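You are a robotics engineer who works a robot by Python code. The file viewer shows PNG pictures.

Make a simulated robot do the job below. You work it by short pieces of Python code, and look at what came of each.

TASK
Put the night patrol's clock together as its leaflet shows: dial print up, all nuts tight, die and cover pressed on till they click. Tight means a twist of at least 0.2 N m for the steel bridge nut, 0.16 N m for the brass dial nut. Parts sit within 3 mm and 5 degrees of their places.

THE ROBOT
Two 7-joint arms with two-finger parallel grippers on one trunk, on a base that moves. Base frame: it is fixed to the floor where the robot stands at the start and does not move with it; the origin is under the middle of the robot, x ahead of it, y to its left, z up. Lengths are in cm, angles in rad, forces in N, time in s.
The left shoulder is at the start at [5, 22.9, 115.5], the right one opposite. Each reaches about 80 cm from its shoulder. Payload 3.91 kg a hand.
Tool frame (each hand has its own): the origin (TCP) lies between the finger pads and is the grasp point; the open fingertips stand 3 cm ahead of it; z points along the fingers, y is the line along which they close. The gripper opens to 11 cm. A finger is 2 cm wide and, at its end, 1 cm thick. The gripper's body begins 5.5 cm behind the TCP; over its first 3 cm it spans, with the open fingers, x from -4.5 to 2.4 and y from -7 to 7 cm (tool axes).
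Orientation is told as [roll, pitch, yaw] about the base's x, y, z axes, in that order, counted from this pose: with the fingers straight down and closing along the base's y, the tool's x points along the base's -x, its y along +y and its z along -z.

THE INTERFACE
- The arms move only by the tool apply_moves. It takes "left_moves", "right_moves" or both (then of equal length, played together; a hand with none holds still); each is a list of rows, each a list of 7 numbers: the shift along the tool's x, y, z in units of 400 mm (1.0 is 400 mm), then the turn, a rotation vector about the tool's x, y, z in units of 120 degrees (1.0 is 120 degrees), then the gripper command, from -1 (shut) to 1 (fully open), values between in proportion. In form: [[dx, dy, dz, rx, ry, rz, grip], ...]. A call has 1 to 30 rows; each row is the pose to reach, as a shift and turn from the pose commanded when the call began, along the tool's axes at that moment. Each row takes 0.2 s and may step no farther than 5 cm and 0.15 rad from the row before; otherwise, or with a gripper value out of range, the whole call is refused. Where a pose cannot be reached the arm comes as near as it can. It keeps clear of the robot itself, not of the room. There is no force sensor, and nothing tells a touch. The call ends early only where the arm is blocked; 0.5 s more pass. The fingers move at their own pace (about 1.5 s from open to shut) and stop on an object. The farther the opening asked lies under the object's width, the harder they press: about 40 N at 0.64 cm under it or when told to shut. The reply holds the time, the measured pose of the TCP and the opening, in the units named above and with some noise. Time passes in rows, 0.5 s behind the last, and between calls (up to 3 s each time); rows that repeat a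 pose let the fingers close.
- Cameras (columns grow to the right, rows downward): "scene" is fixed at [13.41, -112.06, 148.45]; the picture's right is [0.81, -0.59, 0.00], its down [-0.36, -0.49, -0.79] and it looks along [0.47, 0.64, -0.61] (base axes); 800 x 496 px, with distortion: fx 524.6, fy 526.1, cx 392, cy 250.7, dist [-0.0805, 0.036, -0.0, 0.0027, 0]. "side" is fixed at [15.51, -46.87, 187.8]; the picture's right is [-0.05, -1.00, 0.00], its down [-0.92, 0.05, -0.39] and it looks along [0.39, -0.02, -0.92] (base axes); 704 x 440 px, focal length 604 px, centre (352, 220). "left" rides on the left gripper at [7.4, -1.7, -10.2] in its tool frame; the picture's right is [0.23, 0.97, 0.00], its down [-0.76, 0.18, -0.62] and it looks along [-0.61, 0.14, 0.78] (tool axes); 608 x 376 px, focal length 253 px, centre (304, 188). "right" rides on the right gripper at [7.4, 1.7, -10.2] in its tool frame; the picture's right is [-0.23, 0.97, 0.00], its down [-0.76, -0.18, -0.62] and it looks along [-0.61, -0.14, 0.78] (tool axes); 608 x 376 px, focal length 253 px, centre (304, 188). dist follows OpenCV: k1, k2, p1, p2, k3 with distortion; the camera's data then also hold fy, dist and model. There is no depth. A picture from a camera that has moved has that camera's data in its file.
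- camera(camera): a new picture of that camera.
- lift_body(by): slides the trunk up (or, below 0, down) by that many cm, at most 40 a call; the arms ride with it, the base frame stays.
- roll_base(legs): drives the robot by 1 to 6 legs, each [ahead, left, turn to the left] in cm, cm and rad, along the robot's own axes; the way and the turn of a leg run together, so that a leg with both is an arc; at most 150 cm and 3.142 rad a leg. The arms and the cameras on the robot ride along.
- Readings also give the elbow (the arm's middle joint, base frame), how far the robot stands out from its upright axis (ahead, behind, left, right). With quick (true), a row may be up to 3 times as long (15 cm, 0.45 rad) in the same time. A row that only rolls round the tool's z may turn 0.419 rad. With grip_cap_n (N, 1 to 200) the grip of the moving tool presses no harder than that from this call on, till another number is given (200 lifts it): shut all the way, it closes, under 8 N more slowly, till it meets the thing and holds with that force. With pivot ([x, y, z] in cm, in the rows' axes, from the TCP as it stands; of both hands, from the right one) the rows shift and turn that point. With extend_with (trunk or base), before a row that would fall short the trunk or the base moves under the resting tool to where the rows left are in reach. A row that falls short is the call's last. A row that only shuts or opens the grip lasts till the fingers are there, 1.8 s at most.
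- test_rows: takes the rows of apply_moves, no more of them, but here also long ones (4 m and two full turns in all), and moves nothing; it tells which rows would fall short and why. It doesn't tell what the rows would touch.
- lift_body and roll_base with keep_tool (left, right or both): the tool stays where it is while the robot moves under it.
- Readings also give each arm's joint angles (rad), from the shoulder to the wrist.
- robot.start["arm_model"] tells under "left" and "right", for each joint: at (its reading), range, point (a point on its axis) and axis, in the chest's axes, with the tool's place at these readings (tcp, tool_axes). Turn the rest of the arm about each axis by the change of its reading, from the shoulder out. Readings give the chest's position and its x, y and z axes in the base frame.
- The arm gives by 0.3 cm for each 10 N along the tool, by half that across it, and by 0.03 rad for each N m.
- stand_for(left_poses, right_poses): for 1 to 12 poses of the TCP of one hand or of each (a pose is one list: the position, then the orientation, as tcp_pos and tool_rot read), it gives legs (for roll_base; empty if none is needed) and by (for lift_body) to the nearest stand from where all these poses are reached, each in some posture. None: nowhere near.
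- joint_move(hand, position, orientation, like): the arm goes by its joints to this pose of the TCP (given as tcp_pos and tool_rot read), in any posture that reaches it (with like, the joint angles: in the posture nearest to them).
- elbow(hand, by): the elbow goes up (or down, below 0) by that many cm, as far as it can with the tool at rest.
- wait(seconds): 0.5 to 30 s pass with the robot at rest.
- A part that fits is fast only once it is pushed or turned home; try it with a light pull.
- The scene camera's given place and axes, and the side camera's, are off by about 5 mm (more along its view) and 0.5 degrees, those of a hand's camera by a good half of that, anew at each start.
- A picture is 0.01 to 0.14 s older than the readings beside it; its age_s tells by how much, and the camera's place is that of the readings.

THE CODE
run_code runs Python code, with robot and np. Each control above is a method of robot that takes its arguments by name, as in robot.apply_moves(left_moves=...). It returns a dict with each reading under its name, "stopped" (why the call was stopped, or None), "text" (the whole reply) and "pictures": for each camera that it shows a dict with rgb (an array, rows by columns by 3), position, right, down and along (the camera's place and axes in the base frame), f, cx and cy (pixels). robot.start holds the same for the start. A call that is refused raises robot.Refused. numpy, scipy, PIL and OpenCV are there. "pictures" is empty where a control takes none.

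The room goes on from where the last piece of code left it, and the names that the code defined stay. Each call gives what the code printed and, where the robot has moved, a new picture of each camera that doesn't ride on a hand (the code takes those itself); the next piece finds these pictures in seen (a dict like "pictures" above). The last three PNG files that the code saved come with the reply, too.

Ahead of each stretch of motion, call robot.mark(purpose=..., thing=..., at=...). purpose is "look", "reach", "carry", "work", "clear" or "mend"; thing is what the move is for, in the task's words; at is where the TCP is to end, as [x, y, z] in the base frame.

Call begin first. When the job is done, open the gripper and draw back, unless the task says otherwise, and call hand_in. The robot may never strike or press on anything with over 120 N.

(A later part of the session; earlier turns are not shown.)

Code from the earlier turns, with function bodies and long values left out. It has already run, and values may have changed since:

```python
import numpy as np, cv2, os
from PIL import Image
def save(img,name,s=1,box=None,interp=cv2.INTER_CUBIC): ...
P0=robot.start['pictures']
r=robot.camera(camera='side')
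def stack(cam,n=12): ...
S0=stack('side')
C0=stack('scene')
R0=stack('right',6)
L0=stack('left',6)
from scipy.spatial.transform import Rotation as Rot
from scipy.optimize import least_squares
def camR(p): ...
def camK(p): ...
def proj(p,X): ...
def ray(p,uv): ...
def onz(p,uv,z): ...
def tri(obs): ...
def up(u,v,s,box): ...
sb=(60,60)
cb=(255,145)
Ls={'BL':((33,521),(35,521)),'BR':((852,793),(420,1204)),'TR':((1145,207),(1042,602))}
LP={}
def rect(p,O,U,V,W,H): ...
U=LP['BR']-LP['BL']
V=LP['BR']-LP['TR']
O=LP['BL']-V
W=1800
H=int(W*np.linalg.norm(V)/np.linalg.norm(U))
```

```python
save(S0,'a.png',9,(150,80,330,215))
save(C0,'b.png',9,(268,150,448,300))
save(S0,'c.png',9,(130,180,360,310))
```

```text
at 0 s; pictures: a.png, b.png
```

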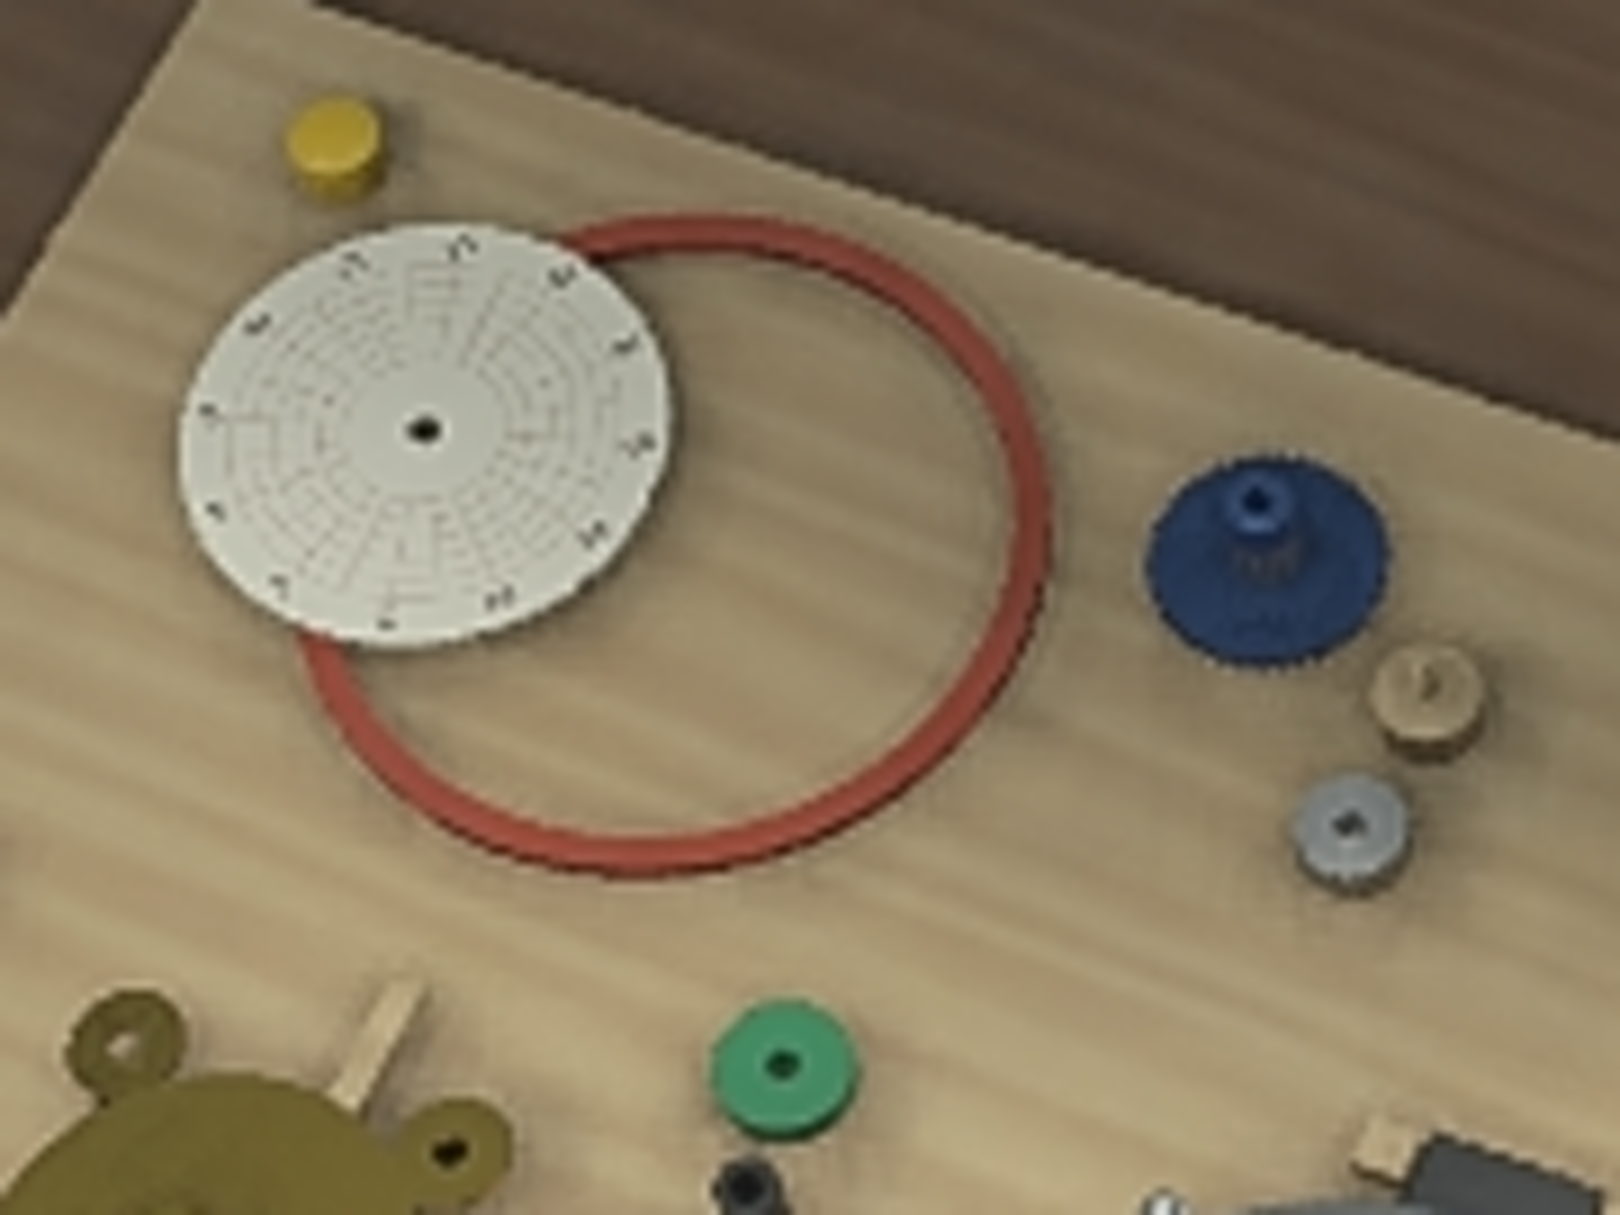

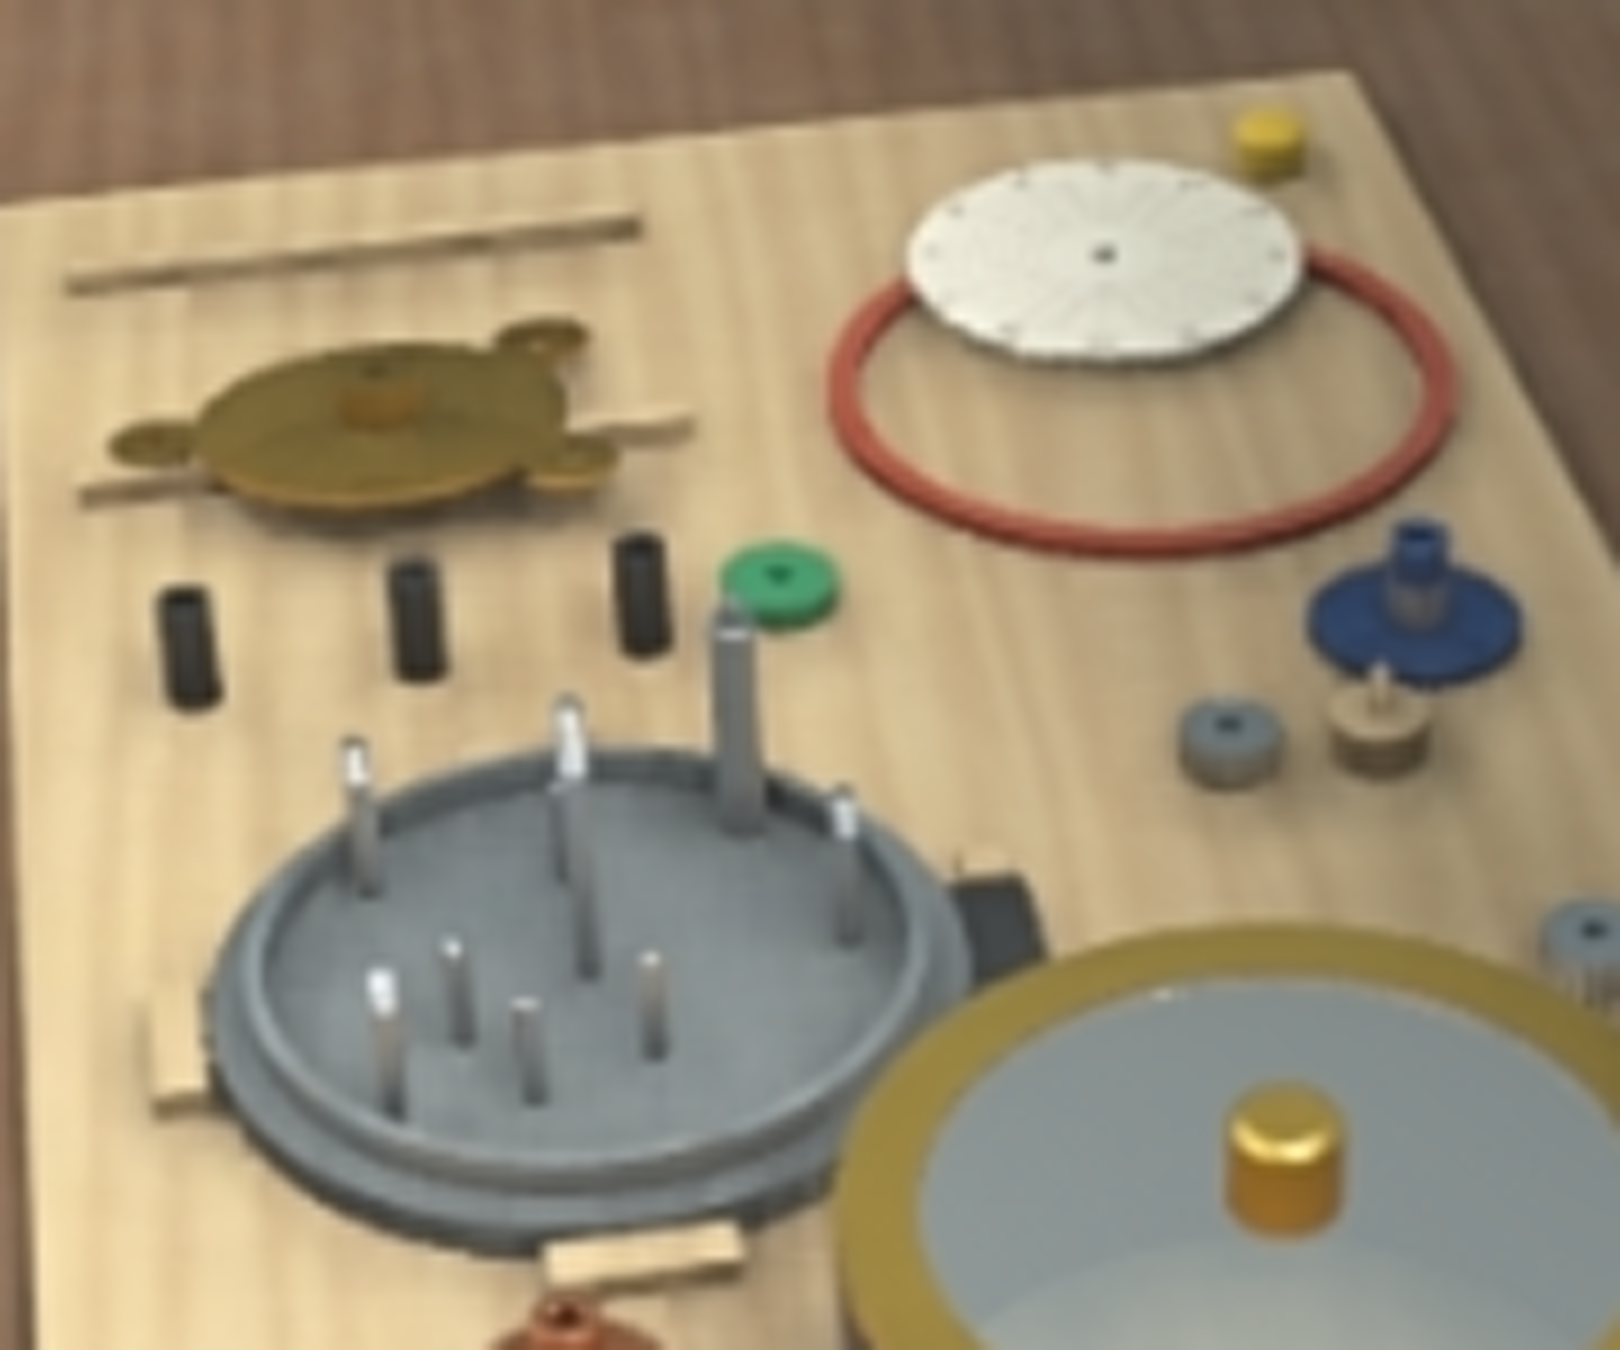

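```python
def adj(p,d):
    q=dict(p); R=camR(p)@Rot.from_rotvec(d[3:6]).as_matrix().T
    q['position']=p['position']+d[:3]; q['right'],q['down'],q['along']=R; return q
s3=lambda u,v:up(u,v,3,sb); c4=lambda u,v:up(u,v,4,cb); h=lambda u,v:up(u,v,2.5,(0,0))
s9=lambda u,v:up(u,v,9,(150,80)); c9=lambda u,v:up(u,v,9,(268,150))
OB={'bFL':dict(S=s3(39,548),C=c4(48,113),R=h(1410,447),L=h(747,482)),
'bBL':dict(S=s3(343,52),C=c4(653,52)),'bBR':dict(S=s3(1462,428),C=c4(1172,1025)),
'bFR':dict(S=s3(1287,1035),C=c4(101,1224),R=h(125,210)),
'dial':dict(S=s9(424,429),C=c9(1104,254)),'black':dict(S=s3(1247,935),C=c4(211,1093),R=h(213,305)),
'bnut':dict(S=s3(982,836),C=c4(175,774),R=h(500,353)),
'snut3':dict(S=s3(1036,751),C=c4(317,776)),
'snut1':dict(S=s9(1349,823),C=c9(1229,724),L=h(30,497)),
'snut2':dict(S=s3(891,302),C=c4(760,433)),
'copper':dict(S=s3(901,683),C=c4(303,605),R=h(614,471)),
'red':dict(S=s3(1386,561),C=c4(860,979),R=h(284,598)),
'brass':dict(S=s3(1295,486),C=c4(873,832)),
'silver':dict(S=s3(1071,322),C=c4(876,548)),
'blue':dict(S=s9(1256,499),C=c9(1419,535)),
'green':dict(S=s9(782,1064),C=c9(779,574)),
'bridge':dict(S=s3(323,479),C=c9(376,371),L=h(497,485)),
'lugF':dict(S=s3(286,570),C=c9(155,441),L=h(535,423)),
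'lugB':dict(S=s9(451,1152),C=c9(567,459),L=h(425,489)),
'lugL':dict(S=s9(125,1045),C=c9(542,338),L=h(528,527)),
'sp1':dict(S=s3(438,614),C=c9(184,601),R=h(1044,464)),
'sp2':dict(S=s3(479,533),C=c9(413,572),R=h(1007,525)),
'sp3':dict(S=s9(745,1187),C=c9(639,547)),
'die':dict(S=s9(335,136),C=c9(1269,128)),
'knob':dict(S=s3(1068,468),C=c9(1285,1122)),
'post':dict(S=s3(658,464),C=c9(731,603),L=h(110,451)),
}
cams0=dict(S=S0,C=C0,R=R0,L=L0); names=list(OB)
X0=np.array([tri([(cams0[c],uv) for c,uv in OB[n].items()])[0] for n in names])
def res(x):
    cs={c:adj(cams0[c],x[6*i:6*i+6]) for i,c in enumerate('SCRL')}; X=x[24:].reshape(-1,3); r=[]
    for n,Xi in zip(names,X):
        for c,uv in OB[n].items(): r+=list((proj(cs[c],Xi)-uv)/0.4)
    for i,c in enumerate('SCRL'):
        k=1 if c in 'SC' else .5
        r+=list(x[6*i:6*i+3]/(.4*k))+list(x[6*i+3:6*i+6]/(.007*k))
    z=[X[names.index(n)][2] for n in('bFL','bBL','bBR','bFR')]; r+=list((z-np.mean(z))/.02)
    return np.array(r)
sol=least_squares(res,np.r_[np.zeros(24),X0.ravel()],loss='soft_l1')
print(sol.x[:24].reshape(4,6)); cs={c:adj(cams0[c],sol.x[6*i:6*i+6]) for i,c in enumerate('SCRL')}
PT=dict(zip(names,sol.x[24:].reshape(-1,3)))
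dS,dC=sol.x[:6],sol.x[6:12]
for n in names: print(n,PT[n],{c:np.round(proj(cs[c],PT[n])-uv,1).tolist() for c,uv in OB[n].items()})
S1,C1=cs['S'],cs['C']
```

```text
[[-0.021 -0.315 -0.029 -0.001  0.003 -0.005]
 [ 0.207 -0.     0.037  0.    -0.002 -0.006]
 [ 0.048  0.044  0.111 -0.    -0.    -0.002]
 [-0.097  0.019 -0.114  0.001  0.001  0.002]]
bFL [58.39   1.886 83.106] {'S': [-0.2, 0.0], 'C': [0.2, -0.1], 'R': [-0.1, -0.1], 'L': [-0.1, -0.1]}
bBL [ 94.48  -14.844  83.105] {'S': [0.1, -0.2], 'C': [-0.3, 0.0]}
bBR [ 61.277 -87.302  83.107] {'S': [-0.2, -0.0], 'C': [0.1, 0.1]}
bFR [ 25.091 -70.724  83.103] {'S': [-0.1, 0.1], 'C': [0.3, -0.2], 'R': [-0.1, -0.1]}
dial [ 81.434 -20.227  83.828] {'S': [-0.0, 0.0], 'C': [0.0, -0.0]}
black [ 30.489 -69.065  84.243] {'S': [0.1, 0.0], 'C': [-0.1, 0.0], 'R': [0.1, 0.1]}
bnut [ 36.95  -54.67   84.318] {'S': [0.0, -0.2], 'C': [-0.1, 0.0], 'R': [0.0, -0.0]}
snut3 [ 41.704 -58.221  84.266] {'S': [0.0, -0.0], 'C': [-0.0, 0.0]}
snut1 [ 66.193 -45.447  88.746] {'S': [25.7, 6.4], 'C': [-0.0, -0.2], 'L': [0.2, 0.5]}
snut2 [ 71.799 -51.633  84.277] {'S': [-0.0, 0.1], 'C': [0.1, -0.1]}
copper [ 45.777 -50.603  85.997] {'S': [0.2, -0.1], 'C': [-0.2, 0.1], 'R': [0.1, 0.1]}
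red [ 51.63  -80.072  85.974] {'S': [0.0, -0.1], 'C': [-0.0, -0.0], 'R': [-0.0, -0.2]}
brass [ 56.732 -75.307  86.191] {'S': [0.1, -0.3], 'C': [-0.2, 0.1]}
silver [ 68.798 -62.863  85.996] {'S': [0.0, -0.0], 'C': [-0.0, 0.0]}
blue [ 77.275 -38.788  85.904] {'S': [-0.0, 0.1], 'C': [0.1, -0.1]}
green [ 65.333 -28.409  83.945] {'S': [0.0, -0.0], 'C': [-0.0, 0.0]}
bridge [ 60.963 -16.099  85.45 ] {'S': [0.2, 0.0], 'C': [-0.1, -0.0], 'L': [0.1, 0.1]}
lugF [ 55.62  -13.813  84.232] {'S': [0.1, -0.1], 'C': [0.1, -0.2], 'L': [0.1, -0.2]}
lugB [ 63.372 -21.663  84.618] {'S': [-0.2, 0.1], 'C': [0.1, 0.1], 'L': [-0.1, 0.1]}
lugL [ 66.814 -14.432  83.501] {'S': [-0.0, -0.0], 'C': [-0.1, 0.2], 'L': [-0.0, 0.2]}
sp1 [ 51.607 -23.518  85.991] {'S': [-0.0, -0.0], 'C': [-0.0, 0.1], 'R': [-0.0, 0.1]}
sp2 [ 56.599 -25.809  86.02 ] {'S': [-0.0, 0.0], 'C': [-0.0, 0.2], 'R': [0.0, 0.2]}
sp3 [ 61.601 -28.069  86.015] {'S': [0.0, -0.0], 'C': [-0.0, 0.0]}
die [ 88.899 -18.062  84.426] {'S': [-0.0, 0.1], 'C': [0.1, -0.0]}
knob [ 55.754 -60.658  92.832] {'S': [-0.1, 0.6], 'C': [0.4, -0.2]}
post [ 58.768 -36.998  90.3  ] {'S': [-0.4, -0.8], 'C': [0.1, 0.0], 'L': [-0.1, -1.0]}
at 0 s; pictures: none, as the robot has not moved
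```

```python
OB['snut2']['L']=OB['snut1'].pop('L')
sol=least_squares(res,np.r_[np.zeros(24),X0.ravel()],loss='soft_l1')
cs={c:adj(cams0[c],sol.x[6*i:6*i+6]) for i,c in enumerate('SCRL')}
PT=dict(zip(names,sol.x[24:].reshape(-1,3))); dS,dC=sol.x[:6],sol.x[6:12]; S1,C1=cs['S'],cs['C']
print(sol.x[:24].reshape(4,6), PT['snut1'],PT['snut2'],PT['bFL'])
from scipy.ndimage import map_coordinates, gaussian_filter1d
def circ(c,r,n=(0,0,1),a=None):
    n=np.array(n,float);n/=np.linalg.norm(n); e1=np.array([1.,0,0])-n*n[0];e1/=np.linalg.norm(e1);e2=np.cross(n,e1)
    if a is None:a=np.linspace(0,2*np.pi,73)
    return np.array(c)+r*(np.cos(a)[:,None]*e1+np.sin(a)[:,None]*e2)
def samp(p,uv):
    im=p.get('f32',p['rgb']).astype(np.float32)
    return np.stack([map_coordinates(im[...,k],[uv[...,1],uv[...,0]],order=1,mode='nearest') for k in range(3)],-1)
def show(p,name,center=None,half=60,s=8,curves=(),pts=(),box=None,gamma=1,ret=False):
    H,W=p['rgb'].shape[:2]
    if box is None:
        c=np.array(center,float); c=proj(p,c) if len(c)==3 else c
        hx,hy=(half,half) if np.isscalar(half) else half
        box=(int(max(0,c[0]-hx)),int(max(0,c[1]-hy)),int(min(W,c[0]+hx)),int(min(H,c[1]+hy)))
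    im=p['rgb'][box[1]:box[3],box[0]:box[2]]
    if gamma!=1: im=(255*(im/255.)**gamma).astype(np.uint8)
    im=np.ascontiguousarray(cv2.resize(im,None,fx=s,fy=s,interpolation=cv2.INTER_CUBIC))
    f=lambda uv:((uv-np.array(box[:2])+.5)*s-.5)
    for cv in curves:
        uv=f(proj(p,cv)); cv2.polylines(im,[np.round(uv*16).astype(np.int32)],False,(255,0,255),1,cv2.LINE_AA,4)
    for q in pts:
        q=np.array(q,float); uv=f(proj(p,q) if len(q)==3 else q); cv2.circle(im,tuple(int(v) for v in np.round(uv*16)),32,(0,255,255),-1,cv2.LINE_AA,4)
    if ret: return im,box
    Image.fromarray(im).save(name); return box
def edges(p,c,r,n,a,w=2.5):
    uv=proj(p,circ(c,r,n,a)); t=proj(p,circ(c,r,n,a+1e-3))-uv; t/=np.linalg.norm(t,axis=1)[:,None]; nn=np.c_[t[:,1],-t[:,0]]
    ss=np.arange(-w-1,w+1.01,.125); pr=samp(p,uv[:,None]+ss[None,:,None]*nn[:,None])
    g=np.linalg.norm(gaussian_filter1d(pr,4,axis=1,order=1,mode='nearest'),axis=2)*8; g[:,:8]=0;g[:,-8:]=0
    i=g.argmax(1); ok=(i>8)&(i<len(ss)-9)&(g.max(1)>4)
    return uv+ss[i][:,None]*nn,nn,ok
def fitcirc(views,c,r,n=(0,0,1),free='xyzr',w=2.5,it=4,N=90,verbose=True):
    x=np.r_[c,r,n[0]/n[2],n[1]/n[2]].astype(float); idx=['xyzrab'.index(k) for k in free]
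    for k in range(it):
        D=[]
        for v in views:
            p,a=(v,np.linspace(0,2*np.pi,N,endpoint=False)) if isinstance(v,dict) else v
            e,nn,ok=edges(p,x[:3],x[3],(x[4],x[5],1),a,w if k<it-1 else min(w,1.5)); D.append((p,a[ok],e[ok],nn[ok]))
        def f(y):
            z=x.copy();z[idx]=y
            return np.concatenate([((proj(p,circ(z[:3],z[3],(z[4],z[5],1),a))-e)*nn).sum(1) for p,a,e,nn in D])
        s=least_squares(f,x[idx],loss='cauchy',f_scale=.3);x[idx]=s.x
    if verbose: print('fit',x,'n',len(s.fun),'mad',np.median(abs(s.fun)).round(2))
    return x
dl=fitcirc([S1,C1],PT['dial'],5.2,free='xyzrab',w=4)
gc=tri([(S1,s9(672,546)),(C1,c9(1140,385))])[0];print(gc)
go=fitcirc([S1,C1],[*gc[:2],83.5],8.0,free='xyr',w=2)
gi=fitcirc([S1,C1],[*gc[:2],83.5],7.1,free='xyr',w=2)
cur=[circ(x[:3],x[3],(x[4],x[5],1)) for x in(dl,go,gi)]
show(S1,'a.png',gc,(70,55),10,cur);show(C1,'b.png',gc,(55,40),12,cur)
show(S1,'c.png',box=(135,180,355,310),s=7)
```

```text
[[ 0.071 -0.272 -0.082 -0.002  0.003 -0.005]
 [ 0.294 -0.04   0.013  0.001 -0.001 -0.006]
 [ 0.075  0.022  0.08  -0.    -0.    -0.002]
 [-0.216  0.046 -0.06  -0.001 -0.     0.001]] [ 70.147 -40.521  84.215] [ 71.782 -51.66   84.186] [58.397  1.829 83.092]
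fit [ 81.411 -20.284  83.768   5.407  -0.004  -0.005] n 179 mad 0.12
[ 78.494 -25.743  83.273]
fit [ 78.511 -25.798  83.5     8.432   0.      0.   ] n 161 mad 0.25
fit [ 78.488 -25.848  83.5     7.393   0.      0.   ] n 151 mad 0.25
at 0 s; pictures: a.png, b.png, c.png
```

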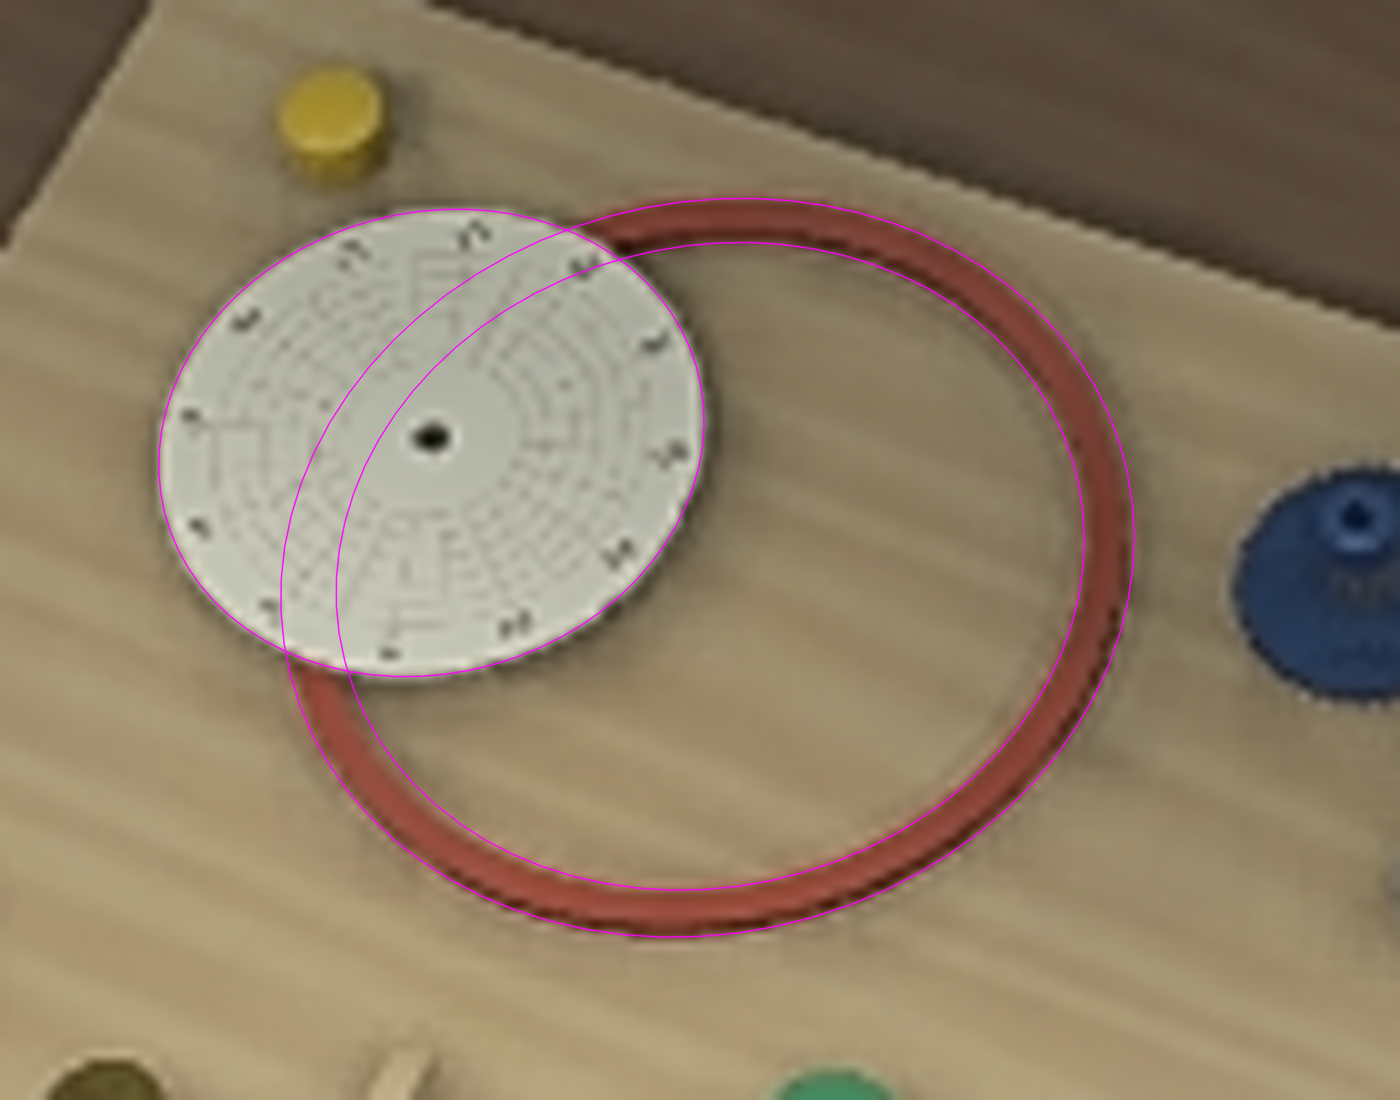

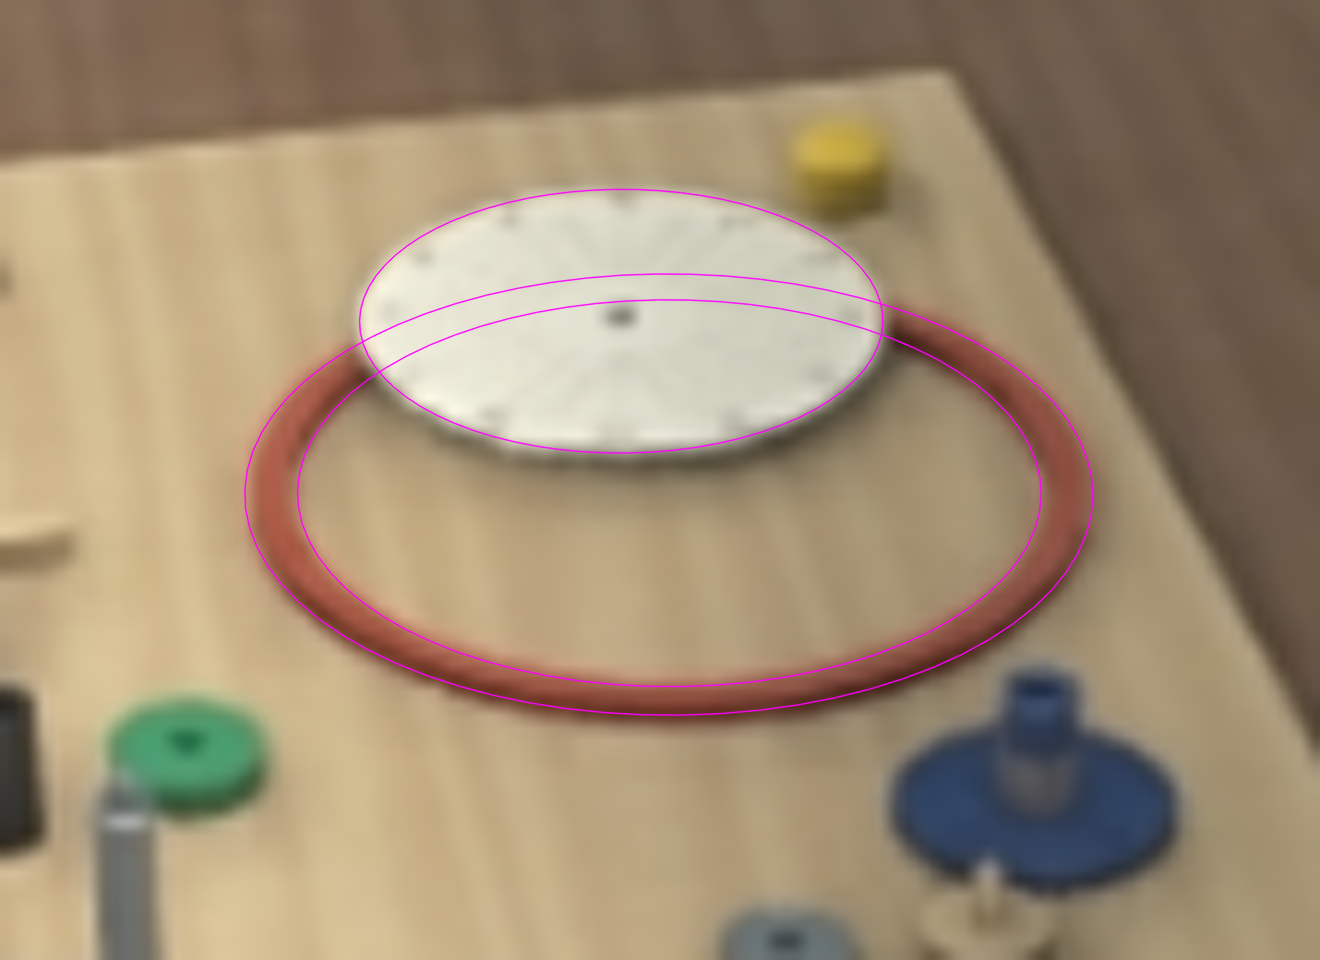

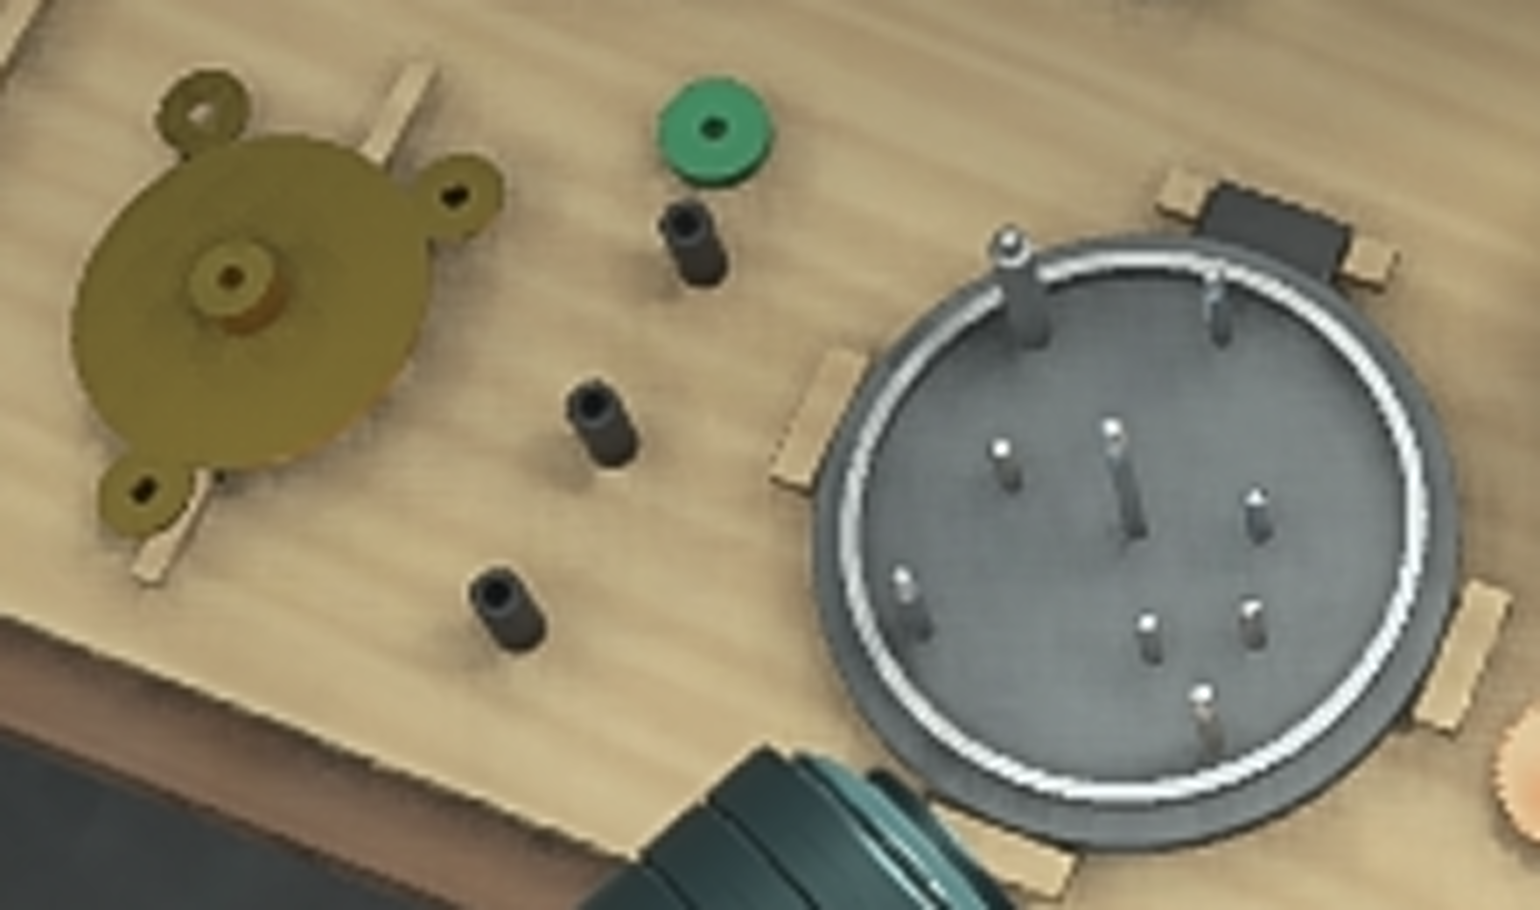

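```python
show(C1,'a.png',box=(0,0,330,496),s=3,gamma=.7)
R1,L1=cs['R'],cs['L']
show(L1,'b.png',box=(0,0,420,270),s=4,gamma=.7)
show(R1,'c.png',box=(0,0,608,220),s=3,gamma=.7)
ev=(PT['bFL']-PT['bFR'])+(PT['bBL']-PT['bBR']); ev[2]=0; ev/=np.linalg.norm(ev); eu=np.array([ev[1],-ev[0],0]); TH=np.arctan2(eu[1],eu[0]); print(TH)
def uvz(X): X=np.asarray(X); return np.stack([X@eu,X@ev,X[...,2]],-1)
def xyz(u,v,z): return u*eu+v*ev+np.array([0,0,z])
for n in names: print(n,uvz(PT[n]))
print('edge',uvz(onz(S1,[[0,277],[600,436]],82.3)),uvz(onz(C1,[[258,128],[264,490]],82.3)))
```

```text
-0.42986399958710636
bFL [52.322 26.    83.092]
bBL [92.064 25.797 83.09 ]
bBR [ 92.084 -53.845  83.092]
bFR [ 52.302 -53.836  83.089]
dial [82.46  15.488 83.811]
black [ 56.517 -50.08   84.228]
bnut [ 56.393 -34.308  84.306]
snut3 [ 62.193 -35.556  84.25 ]
snut1 [80.652 -7.601 84.215]
snut2 [ 86.781 -17.045  84.186]
copper [ 62.721 -26.937  85.981]
red [ 80.317 -51.286  85.949]
brass [ 82.971 -44.826  86.155]
silver [ 88.751 -28.493  85.955]
blue [86.42  -3.093 85.871]
green [71.242  1.359 83.935]
bridge [62.142 10.687 85.483]
lugF [56.333 10.547 84.258]
lugB [66.642  6.622 84.669]
lugL [66.76  14.635 83.544]
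sp1 [56.735  0.091 85.989]
sp2 [62.225  0.09  86.013]
sp3 [67.712  0.116 86.006]
die [88.34  20.561 84.403]
knob [ 75.986 -31.913  92.795]
post [68.833 -9.26  90.382]
edge [[ 41.854  35.171  82.3  ]
 [ 54.319 -72.462  82.3  ]] [[ 50.046  56.388  82.3  ]
 [ 49.807 -58.788  82.3  ]]
at 0 s; pictures: a.png, b.png, c.png
```

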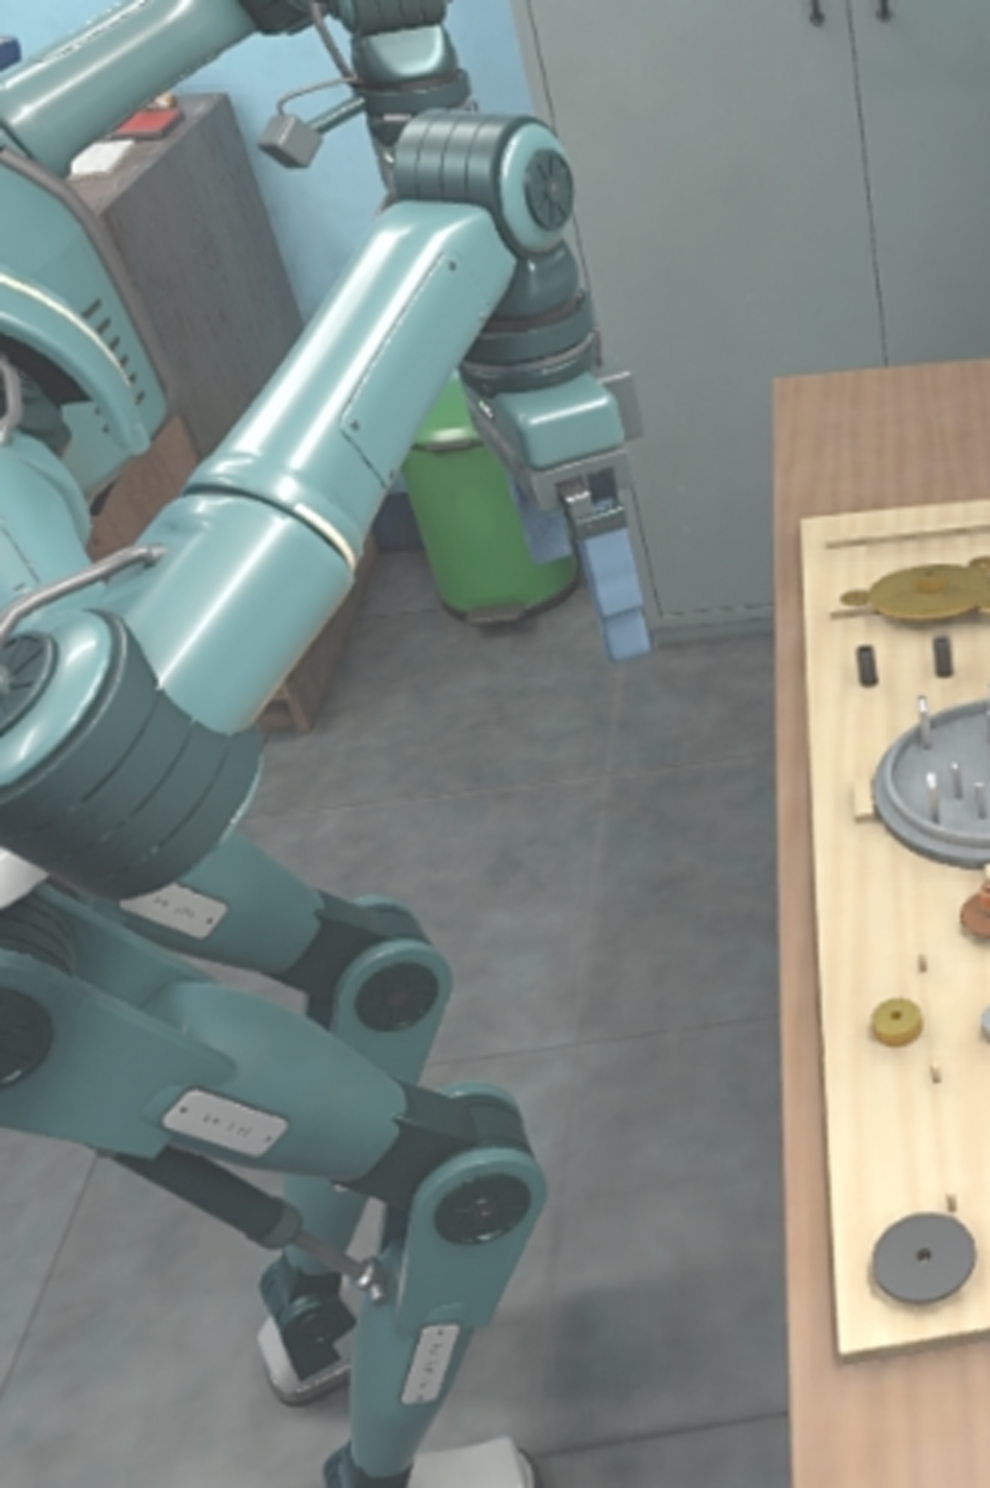

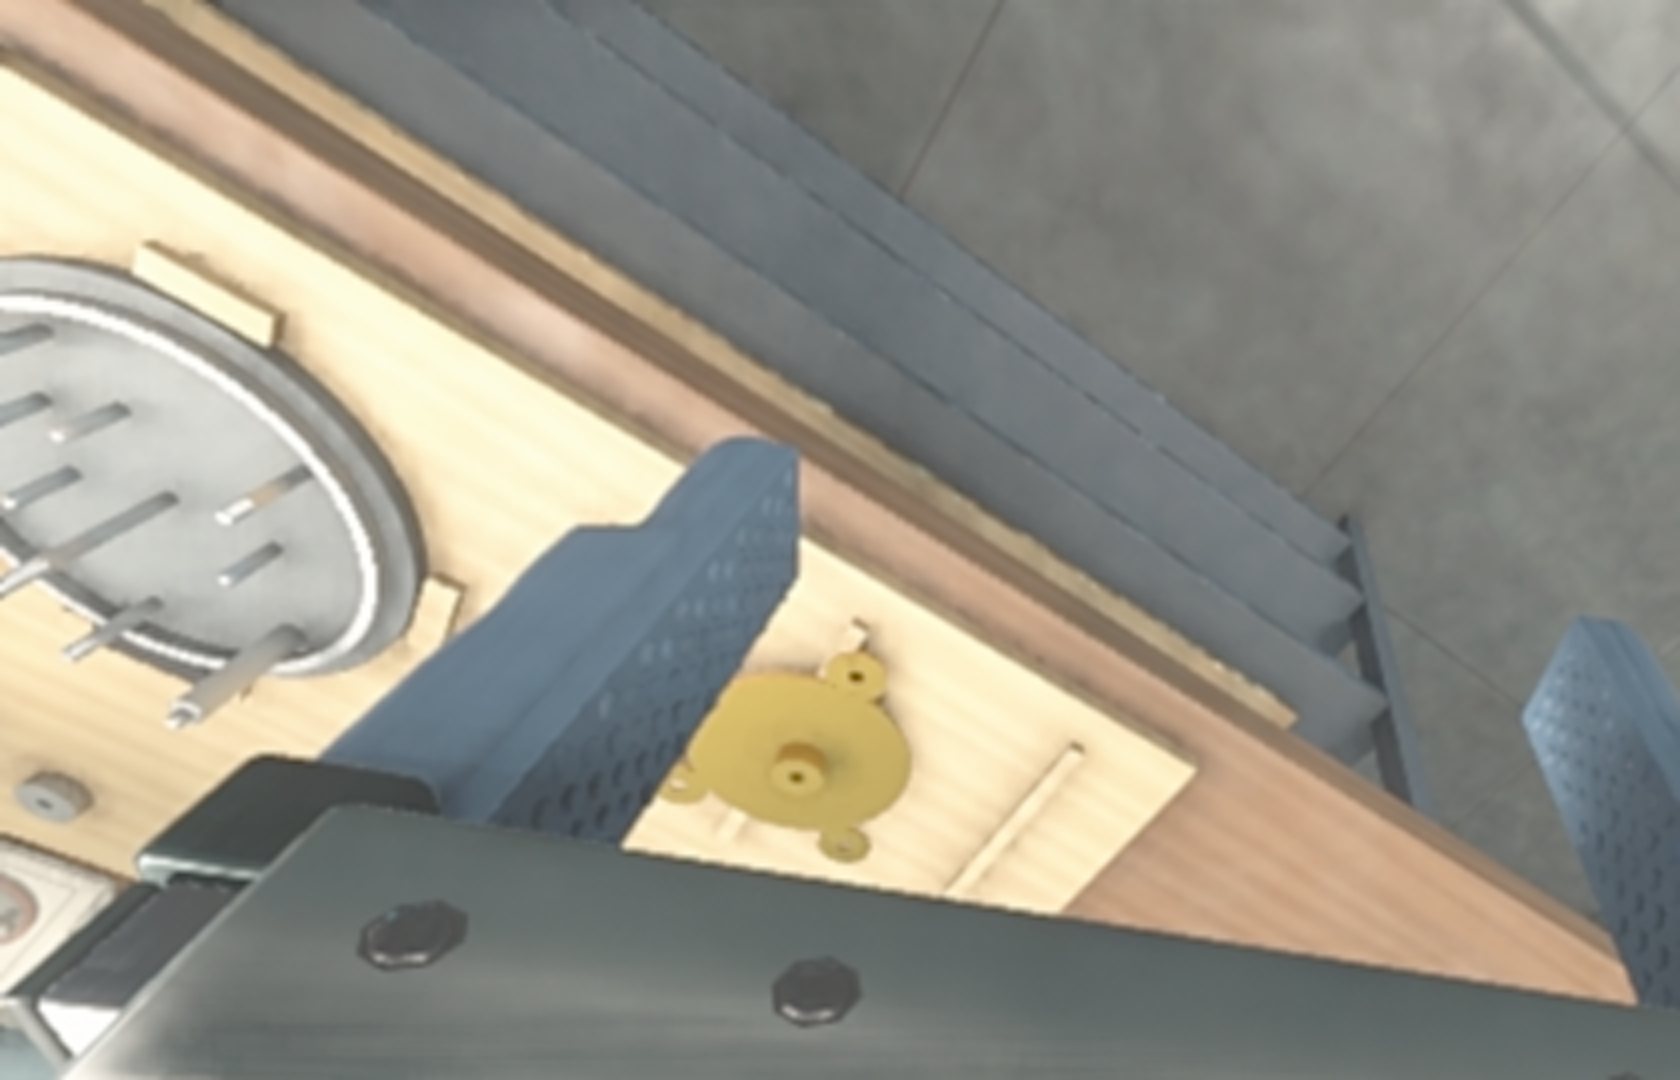

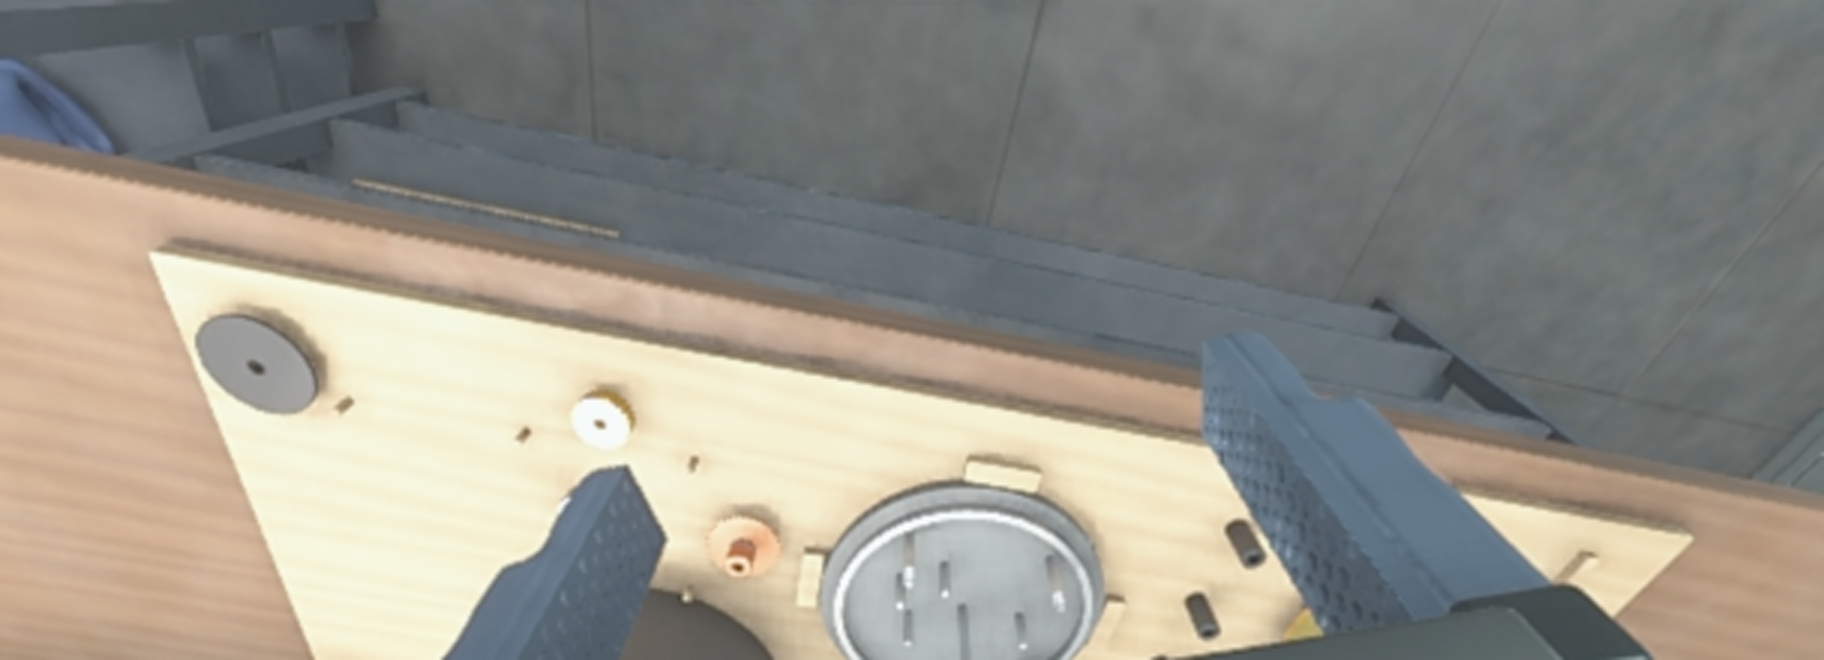

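```python
for a,b in [((1350,545),(1398,317)),((1362,602),(1452,357)),((1385,712),(1550,430)),((1345,514),(1376,300))]:
    X,e=tri([(L1,up(*a,4,(0,0))),(R1,up(*b,3,(0,0)))]);print(uvz(X),e)
def ony(p,uv,y):
    d=ray(p,uv); return p['position']+d*(y-p['position'][1])/d[1]
for y in(-12,-15,-18): print('knee',y,ony(C1,up(483,1208,3,(0,0)),y),ony(C1,up(545,1190,3,(0,0)),y), 'left knee',ony(C1,up(395,993,3,(0,0)),y+22))
print('toe',onz(C1,up(533,1470,3,(0,0)),2))
def Rtool(rpy):
    return Rot.from_euler('xyz',rpy).as_matrix()@np.diag([-1.,1,-1])
def pose(u,v,z,yaw=0): return [*xyz(u,v,z).tolist(),0,0,TH+yaw]
print(robot.stand_for(left_poses=[pose(88.3,20.5,86.5),pose(82.4,15.5,86.3),pose(64.5,-14,90)],right_poses=[pose(88.7,-28.5,88),pose(80.3,-51.3,88),pose(56.5,-50,87),pose(64.5,-14,90)]))
print(robot.stand_for(left_poses=[pose(88.3,20.5,86.5),pose(82.4,15.5,86.3),pose(64.5,-14,90)],right_poses=[pose(88.7,-28.5,88),pose(80.3,-51.3,88),pose(56.5,-50,87),pose(64.5,-14,90),pose(86.4,-3,88,.5),pose(62,10.7,88,.7)]))
```

```text
[62.509 56.033  6.976] [array([ 0.1, -0.3]), array([-0. ,  0.3])]
[62.232 55.442 22.099] [array([ 0. , -0.1]), array([-0. ,  0.1])]
[62.641 56.008 41.581] [array([ 0.2, -0.6]), array([-0.1,  0.7])]
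[61.902 55.272  0.938] [array([-0.1,  0.3]), array([ 0.1, -0.4])]
knee -12 [ 14.201 -12.     37.973] [ 19.317 -12.     36.524] left knee [14.91  10.    45.222]
knee -15 [ 14.186 -15.     41.285] [ 19.149 -15.     39.879] left knee [14.88   7.    47.759]
knee -18 [ 14.171 -18.     44.596] [ 18.981 -18.     43.234] left knee [14.851  4.    50.296]
toe [  8.472 -13.232   2.   ]
{'stopped': None, 'text': 'legs: [[30.0, -7.5, 0.0], [0.0, 0.0, -0.524]]\nby: -10.0', 'legs': [[30.0, -7.5, 0.0], [0.0, 0.0, -0.524]], 'by': -10.0, 'pictures': {}}
{'stopped': None, 'text': 'legs: None\nby: None', 'legs': None, 'by': None, 'pictures': {}}
at 0 s; pictures: scene, side
```

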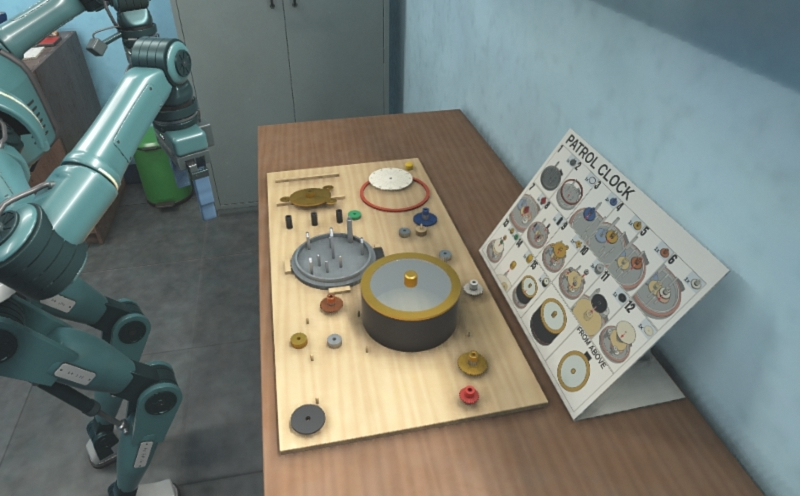

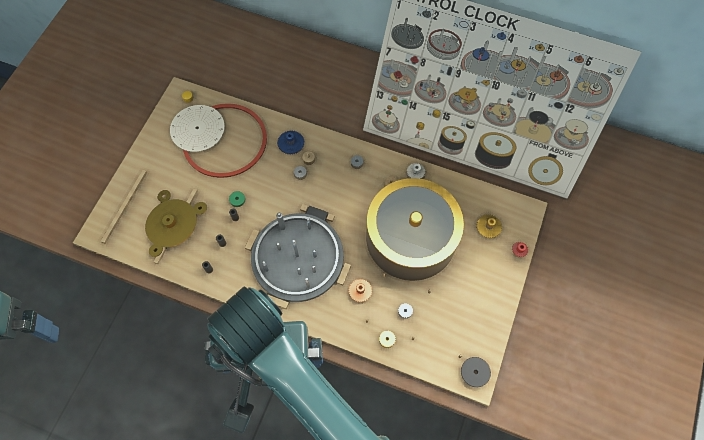

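```python
s7=lambda u,v:up(u,v,7,(135,180)); l4=lambda u,v:up(u,v,4,(0,0)); r3=lambda u,v:up(u,v,3,(0,0))
base={'arbor':[(S1,s7(1133,533)),(C1,c9(589,972)),(L1,l4(171,499)),(R1,r3(963,607))],
'pBlue':[(S1,s7(1012,486)),(C1,c9(563,877)),(L1,l4(276,549)),(R1,r3(1020,617))],
'pCop':[(S1,s7(1258,536)),(C1,c9(655,1052)),(L1,l4(74,473)),(R1,r3(908,610))],
'pSil':[(S1,s7(1254,642)),(C1,c9(536,1099)),(L1,l4(43,400)),(R1,r3(901,577))],
'pRed':[(S1,s7(1154,657)),(C1,c9(462,1041)),(L1,l4(123,410)),(R1,r3(944,565))],
'stL':[(S1,s7(922,633)),(C1,c9(369,888)),(L1,l4(303,472)),(R1,r3(1052,559))],
'stF':[(S1,s7(1213,750)),(C1,c9(394,1111)),(L1,l4(46,330)),(R1,r3(909,537))],
'stB':[(S1,s7(1222,340)),(C1,c9(850,940)),(L1,l4(155,604))],
'post':[(S1,s7(1033,335)),(C1,c9(742,823)),(L1,l4(290,640))]}
top={'arbor':(568,700),'pBlue':None,'pCop':(652,955),'pSil':(526,998),'pRed':(452,942),'stL':(353,742),'stF':(381,974),'stB':(843,792),'post':(731,600)}
PIN={}
def ztop(p,uv,X):
    return least_squares(lambda z:proj(p,[X[0],X[1],z[0]])-uv,[X[2]+3]).x[0]
for n,o in base.items():
    X,e=tri(o);PIN[n]=X
    print(n,X,uvz(X),'rel',uvz(X-PIN['arbor']),'top',top[n] and round(ztop(C1,c9(*top[n]),X),2),np.abs(e).max())
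cc=PIN['arbor']
wl=fitcirc([S1,R1],[*cc[:2],84.9],7.3,free='xyzr',w=1.5)
wi=fitcirc([S1,R1],[*cc[:2],84.9],6.85,free='xyzr',w=1.5)
fl=fitcirc([S1],[*cc[:2],83.9],8.3,free='r',w=2)
cur=[circ(x[:3],x[3]) for x in(wl,wi,fl)]
show(C1,'a.png',cc,(55,45),12,cur);show(R1,'b.png',cc,(60,50),12,cur)
show(C1,'c.png',box=(280,270,500,445),s=7)
print('chest',[ony(C1,r3(166,415),y) for y in (0,-5,-10)])
```

```text
arbor [ 53.001 -39.572  84.317] [ 64.671 -13.884  84.317] rel [0. 0. 0.] top 91.5 0.8
pBlue [ 54.4   -36.382  84.398] [ 64.613 -10.401  84.398] rel [-0.058  3.483  0.082] top None 0.7
pCop [ 52.693 -42.8    84.242] [ 65.736 -16.946  84.242] rel [ 1.065 -3.062 -0.075] top 86.85 1.0
pSil [ 49.848 -42.596  84.302] [ 63.065 -17.946  84.302] rel [-1.606 -4.062 -0.015] top 86.92 0.6
pRed [ 49.588 -39.991  84.29 ] [ 61.742 -15.687  84.29 ] rel [-2.929 -1.803 -0.027] top 86.9 0.7
stL [ 50.534 -34.098  84.454] [60.147 -9.936 84.454] rel [-4.524  3.948  0.137] top 88.34 0.9
stF [ 47.064 -41.395  84.41 ] [ 60.034 -18.015  84.41 ] rel [-4.637 -4.131  0.093] top 88.09 0.9
stB [ 58.277 -42.056  84.316] [ 70.502 -13.944  84.316] rel [ 5.83 -0.06 -0.  ] top 88.27 1.0
post [ 58.702 -37.068  84.445] [68.809 -9.232 84.445] rel [4.138 4.652 0.129] top 90.41 1.5
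fit [ 52.765 -39.605  85.045   7.266   0.      0.   ] n 157 mad 0.27
fit [ 52.973 -39.601  85.214   7.047   0.      0.   ] n 167 mad 0.12
fit [ 53.001 -39.572  83.9     8.537   0.      0.   ] n 86 mad 0.26
chest [array([ 15.57 ,   0.   , 106.122]), array([ 15.487,  -5.   , 108.011]), array([ 15.403, -10.   , 109.899])]
at 0 s; pictures: a.png, b.png, c.png
```

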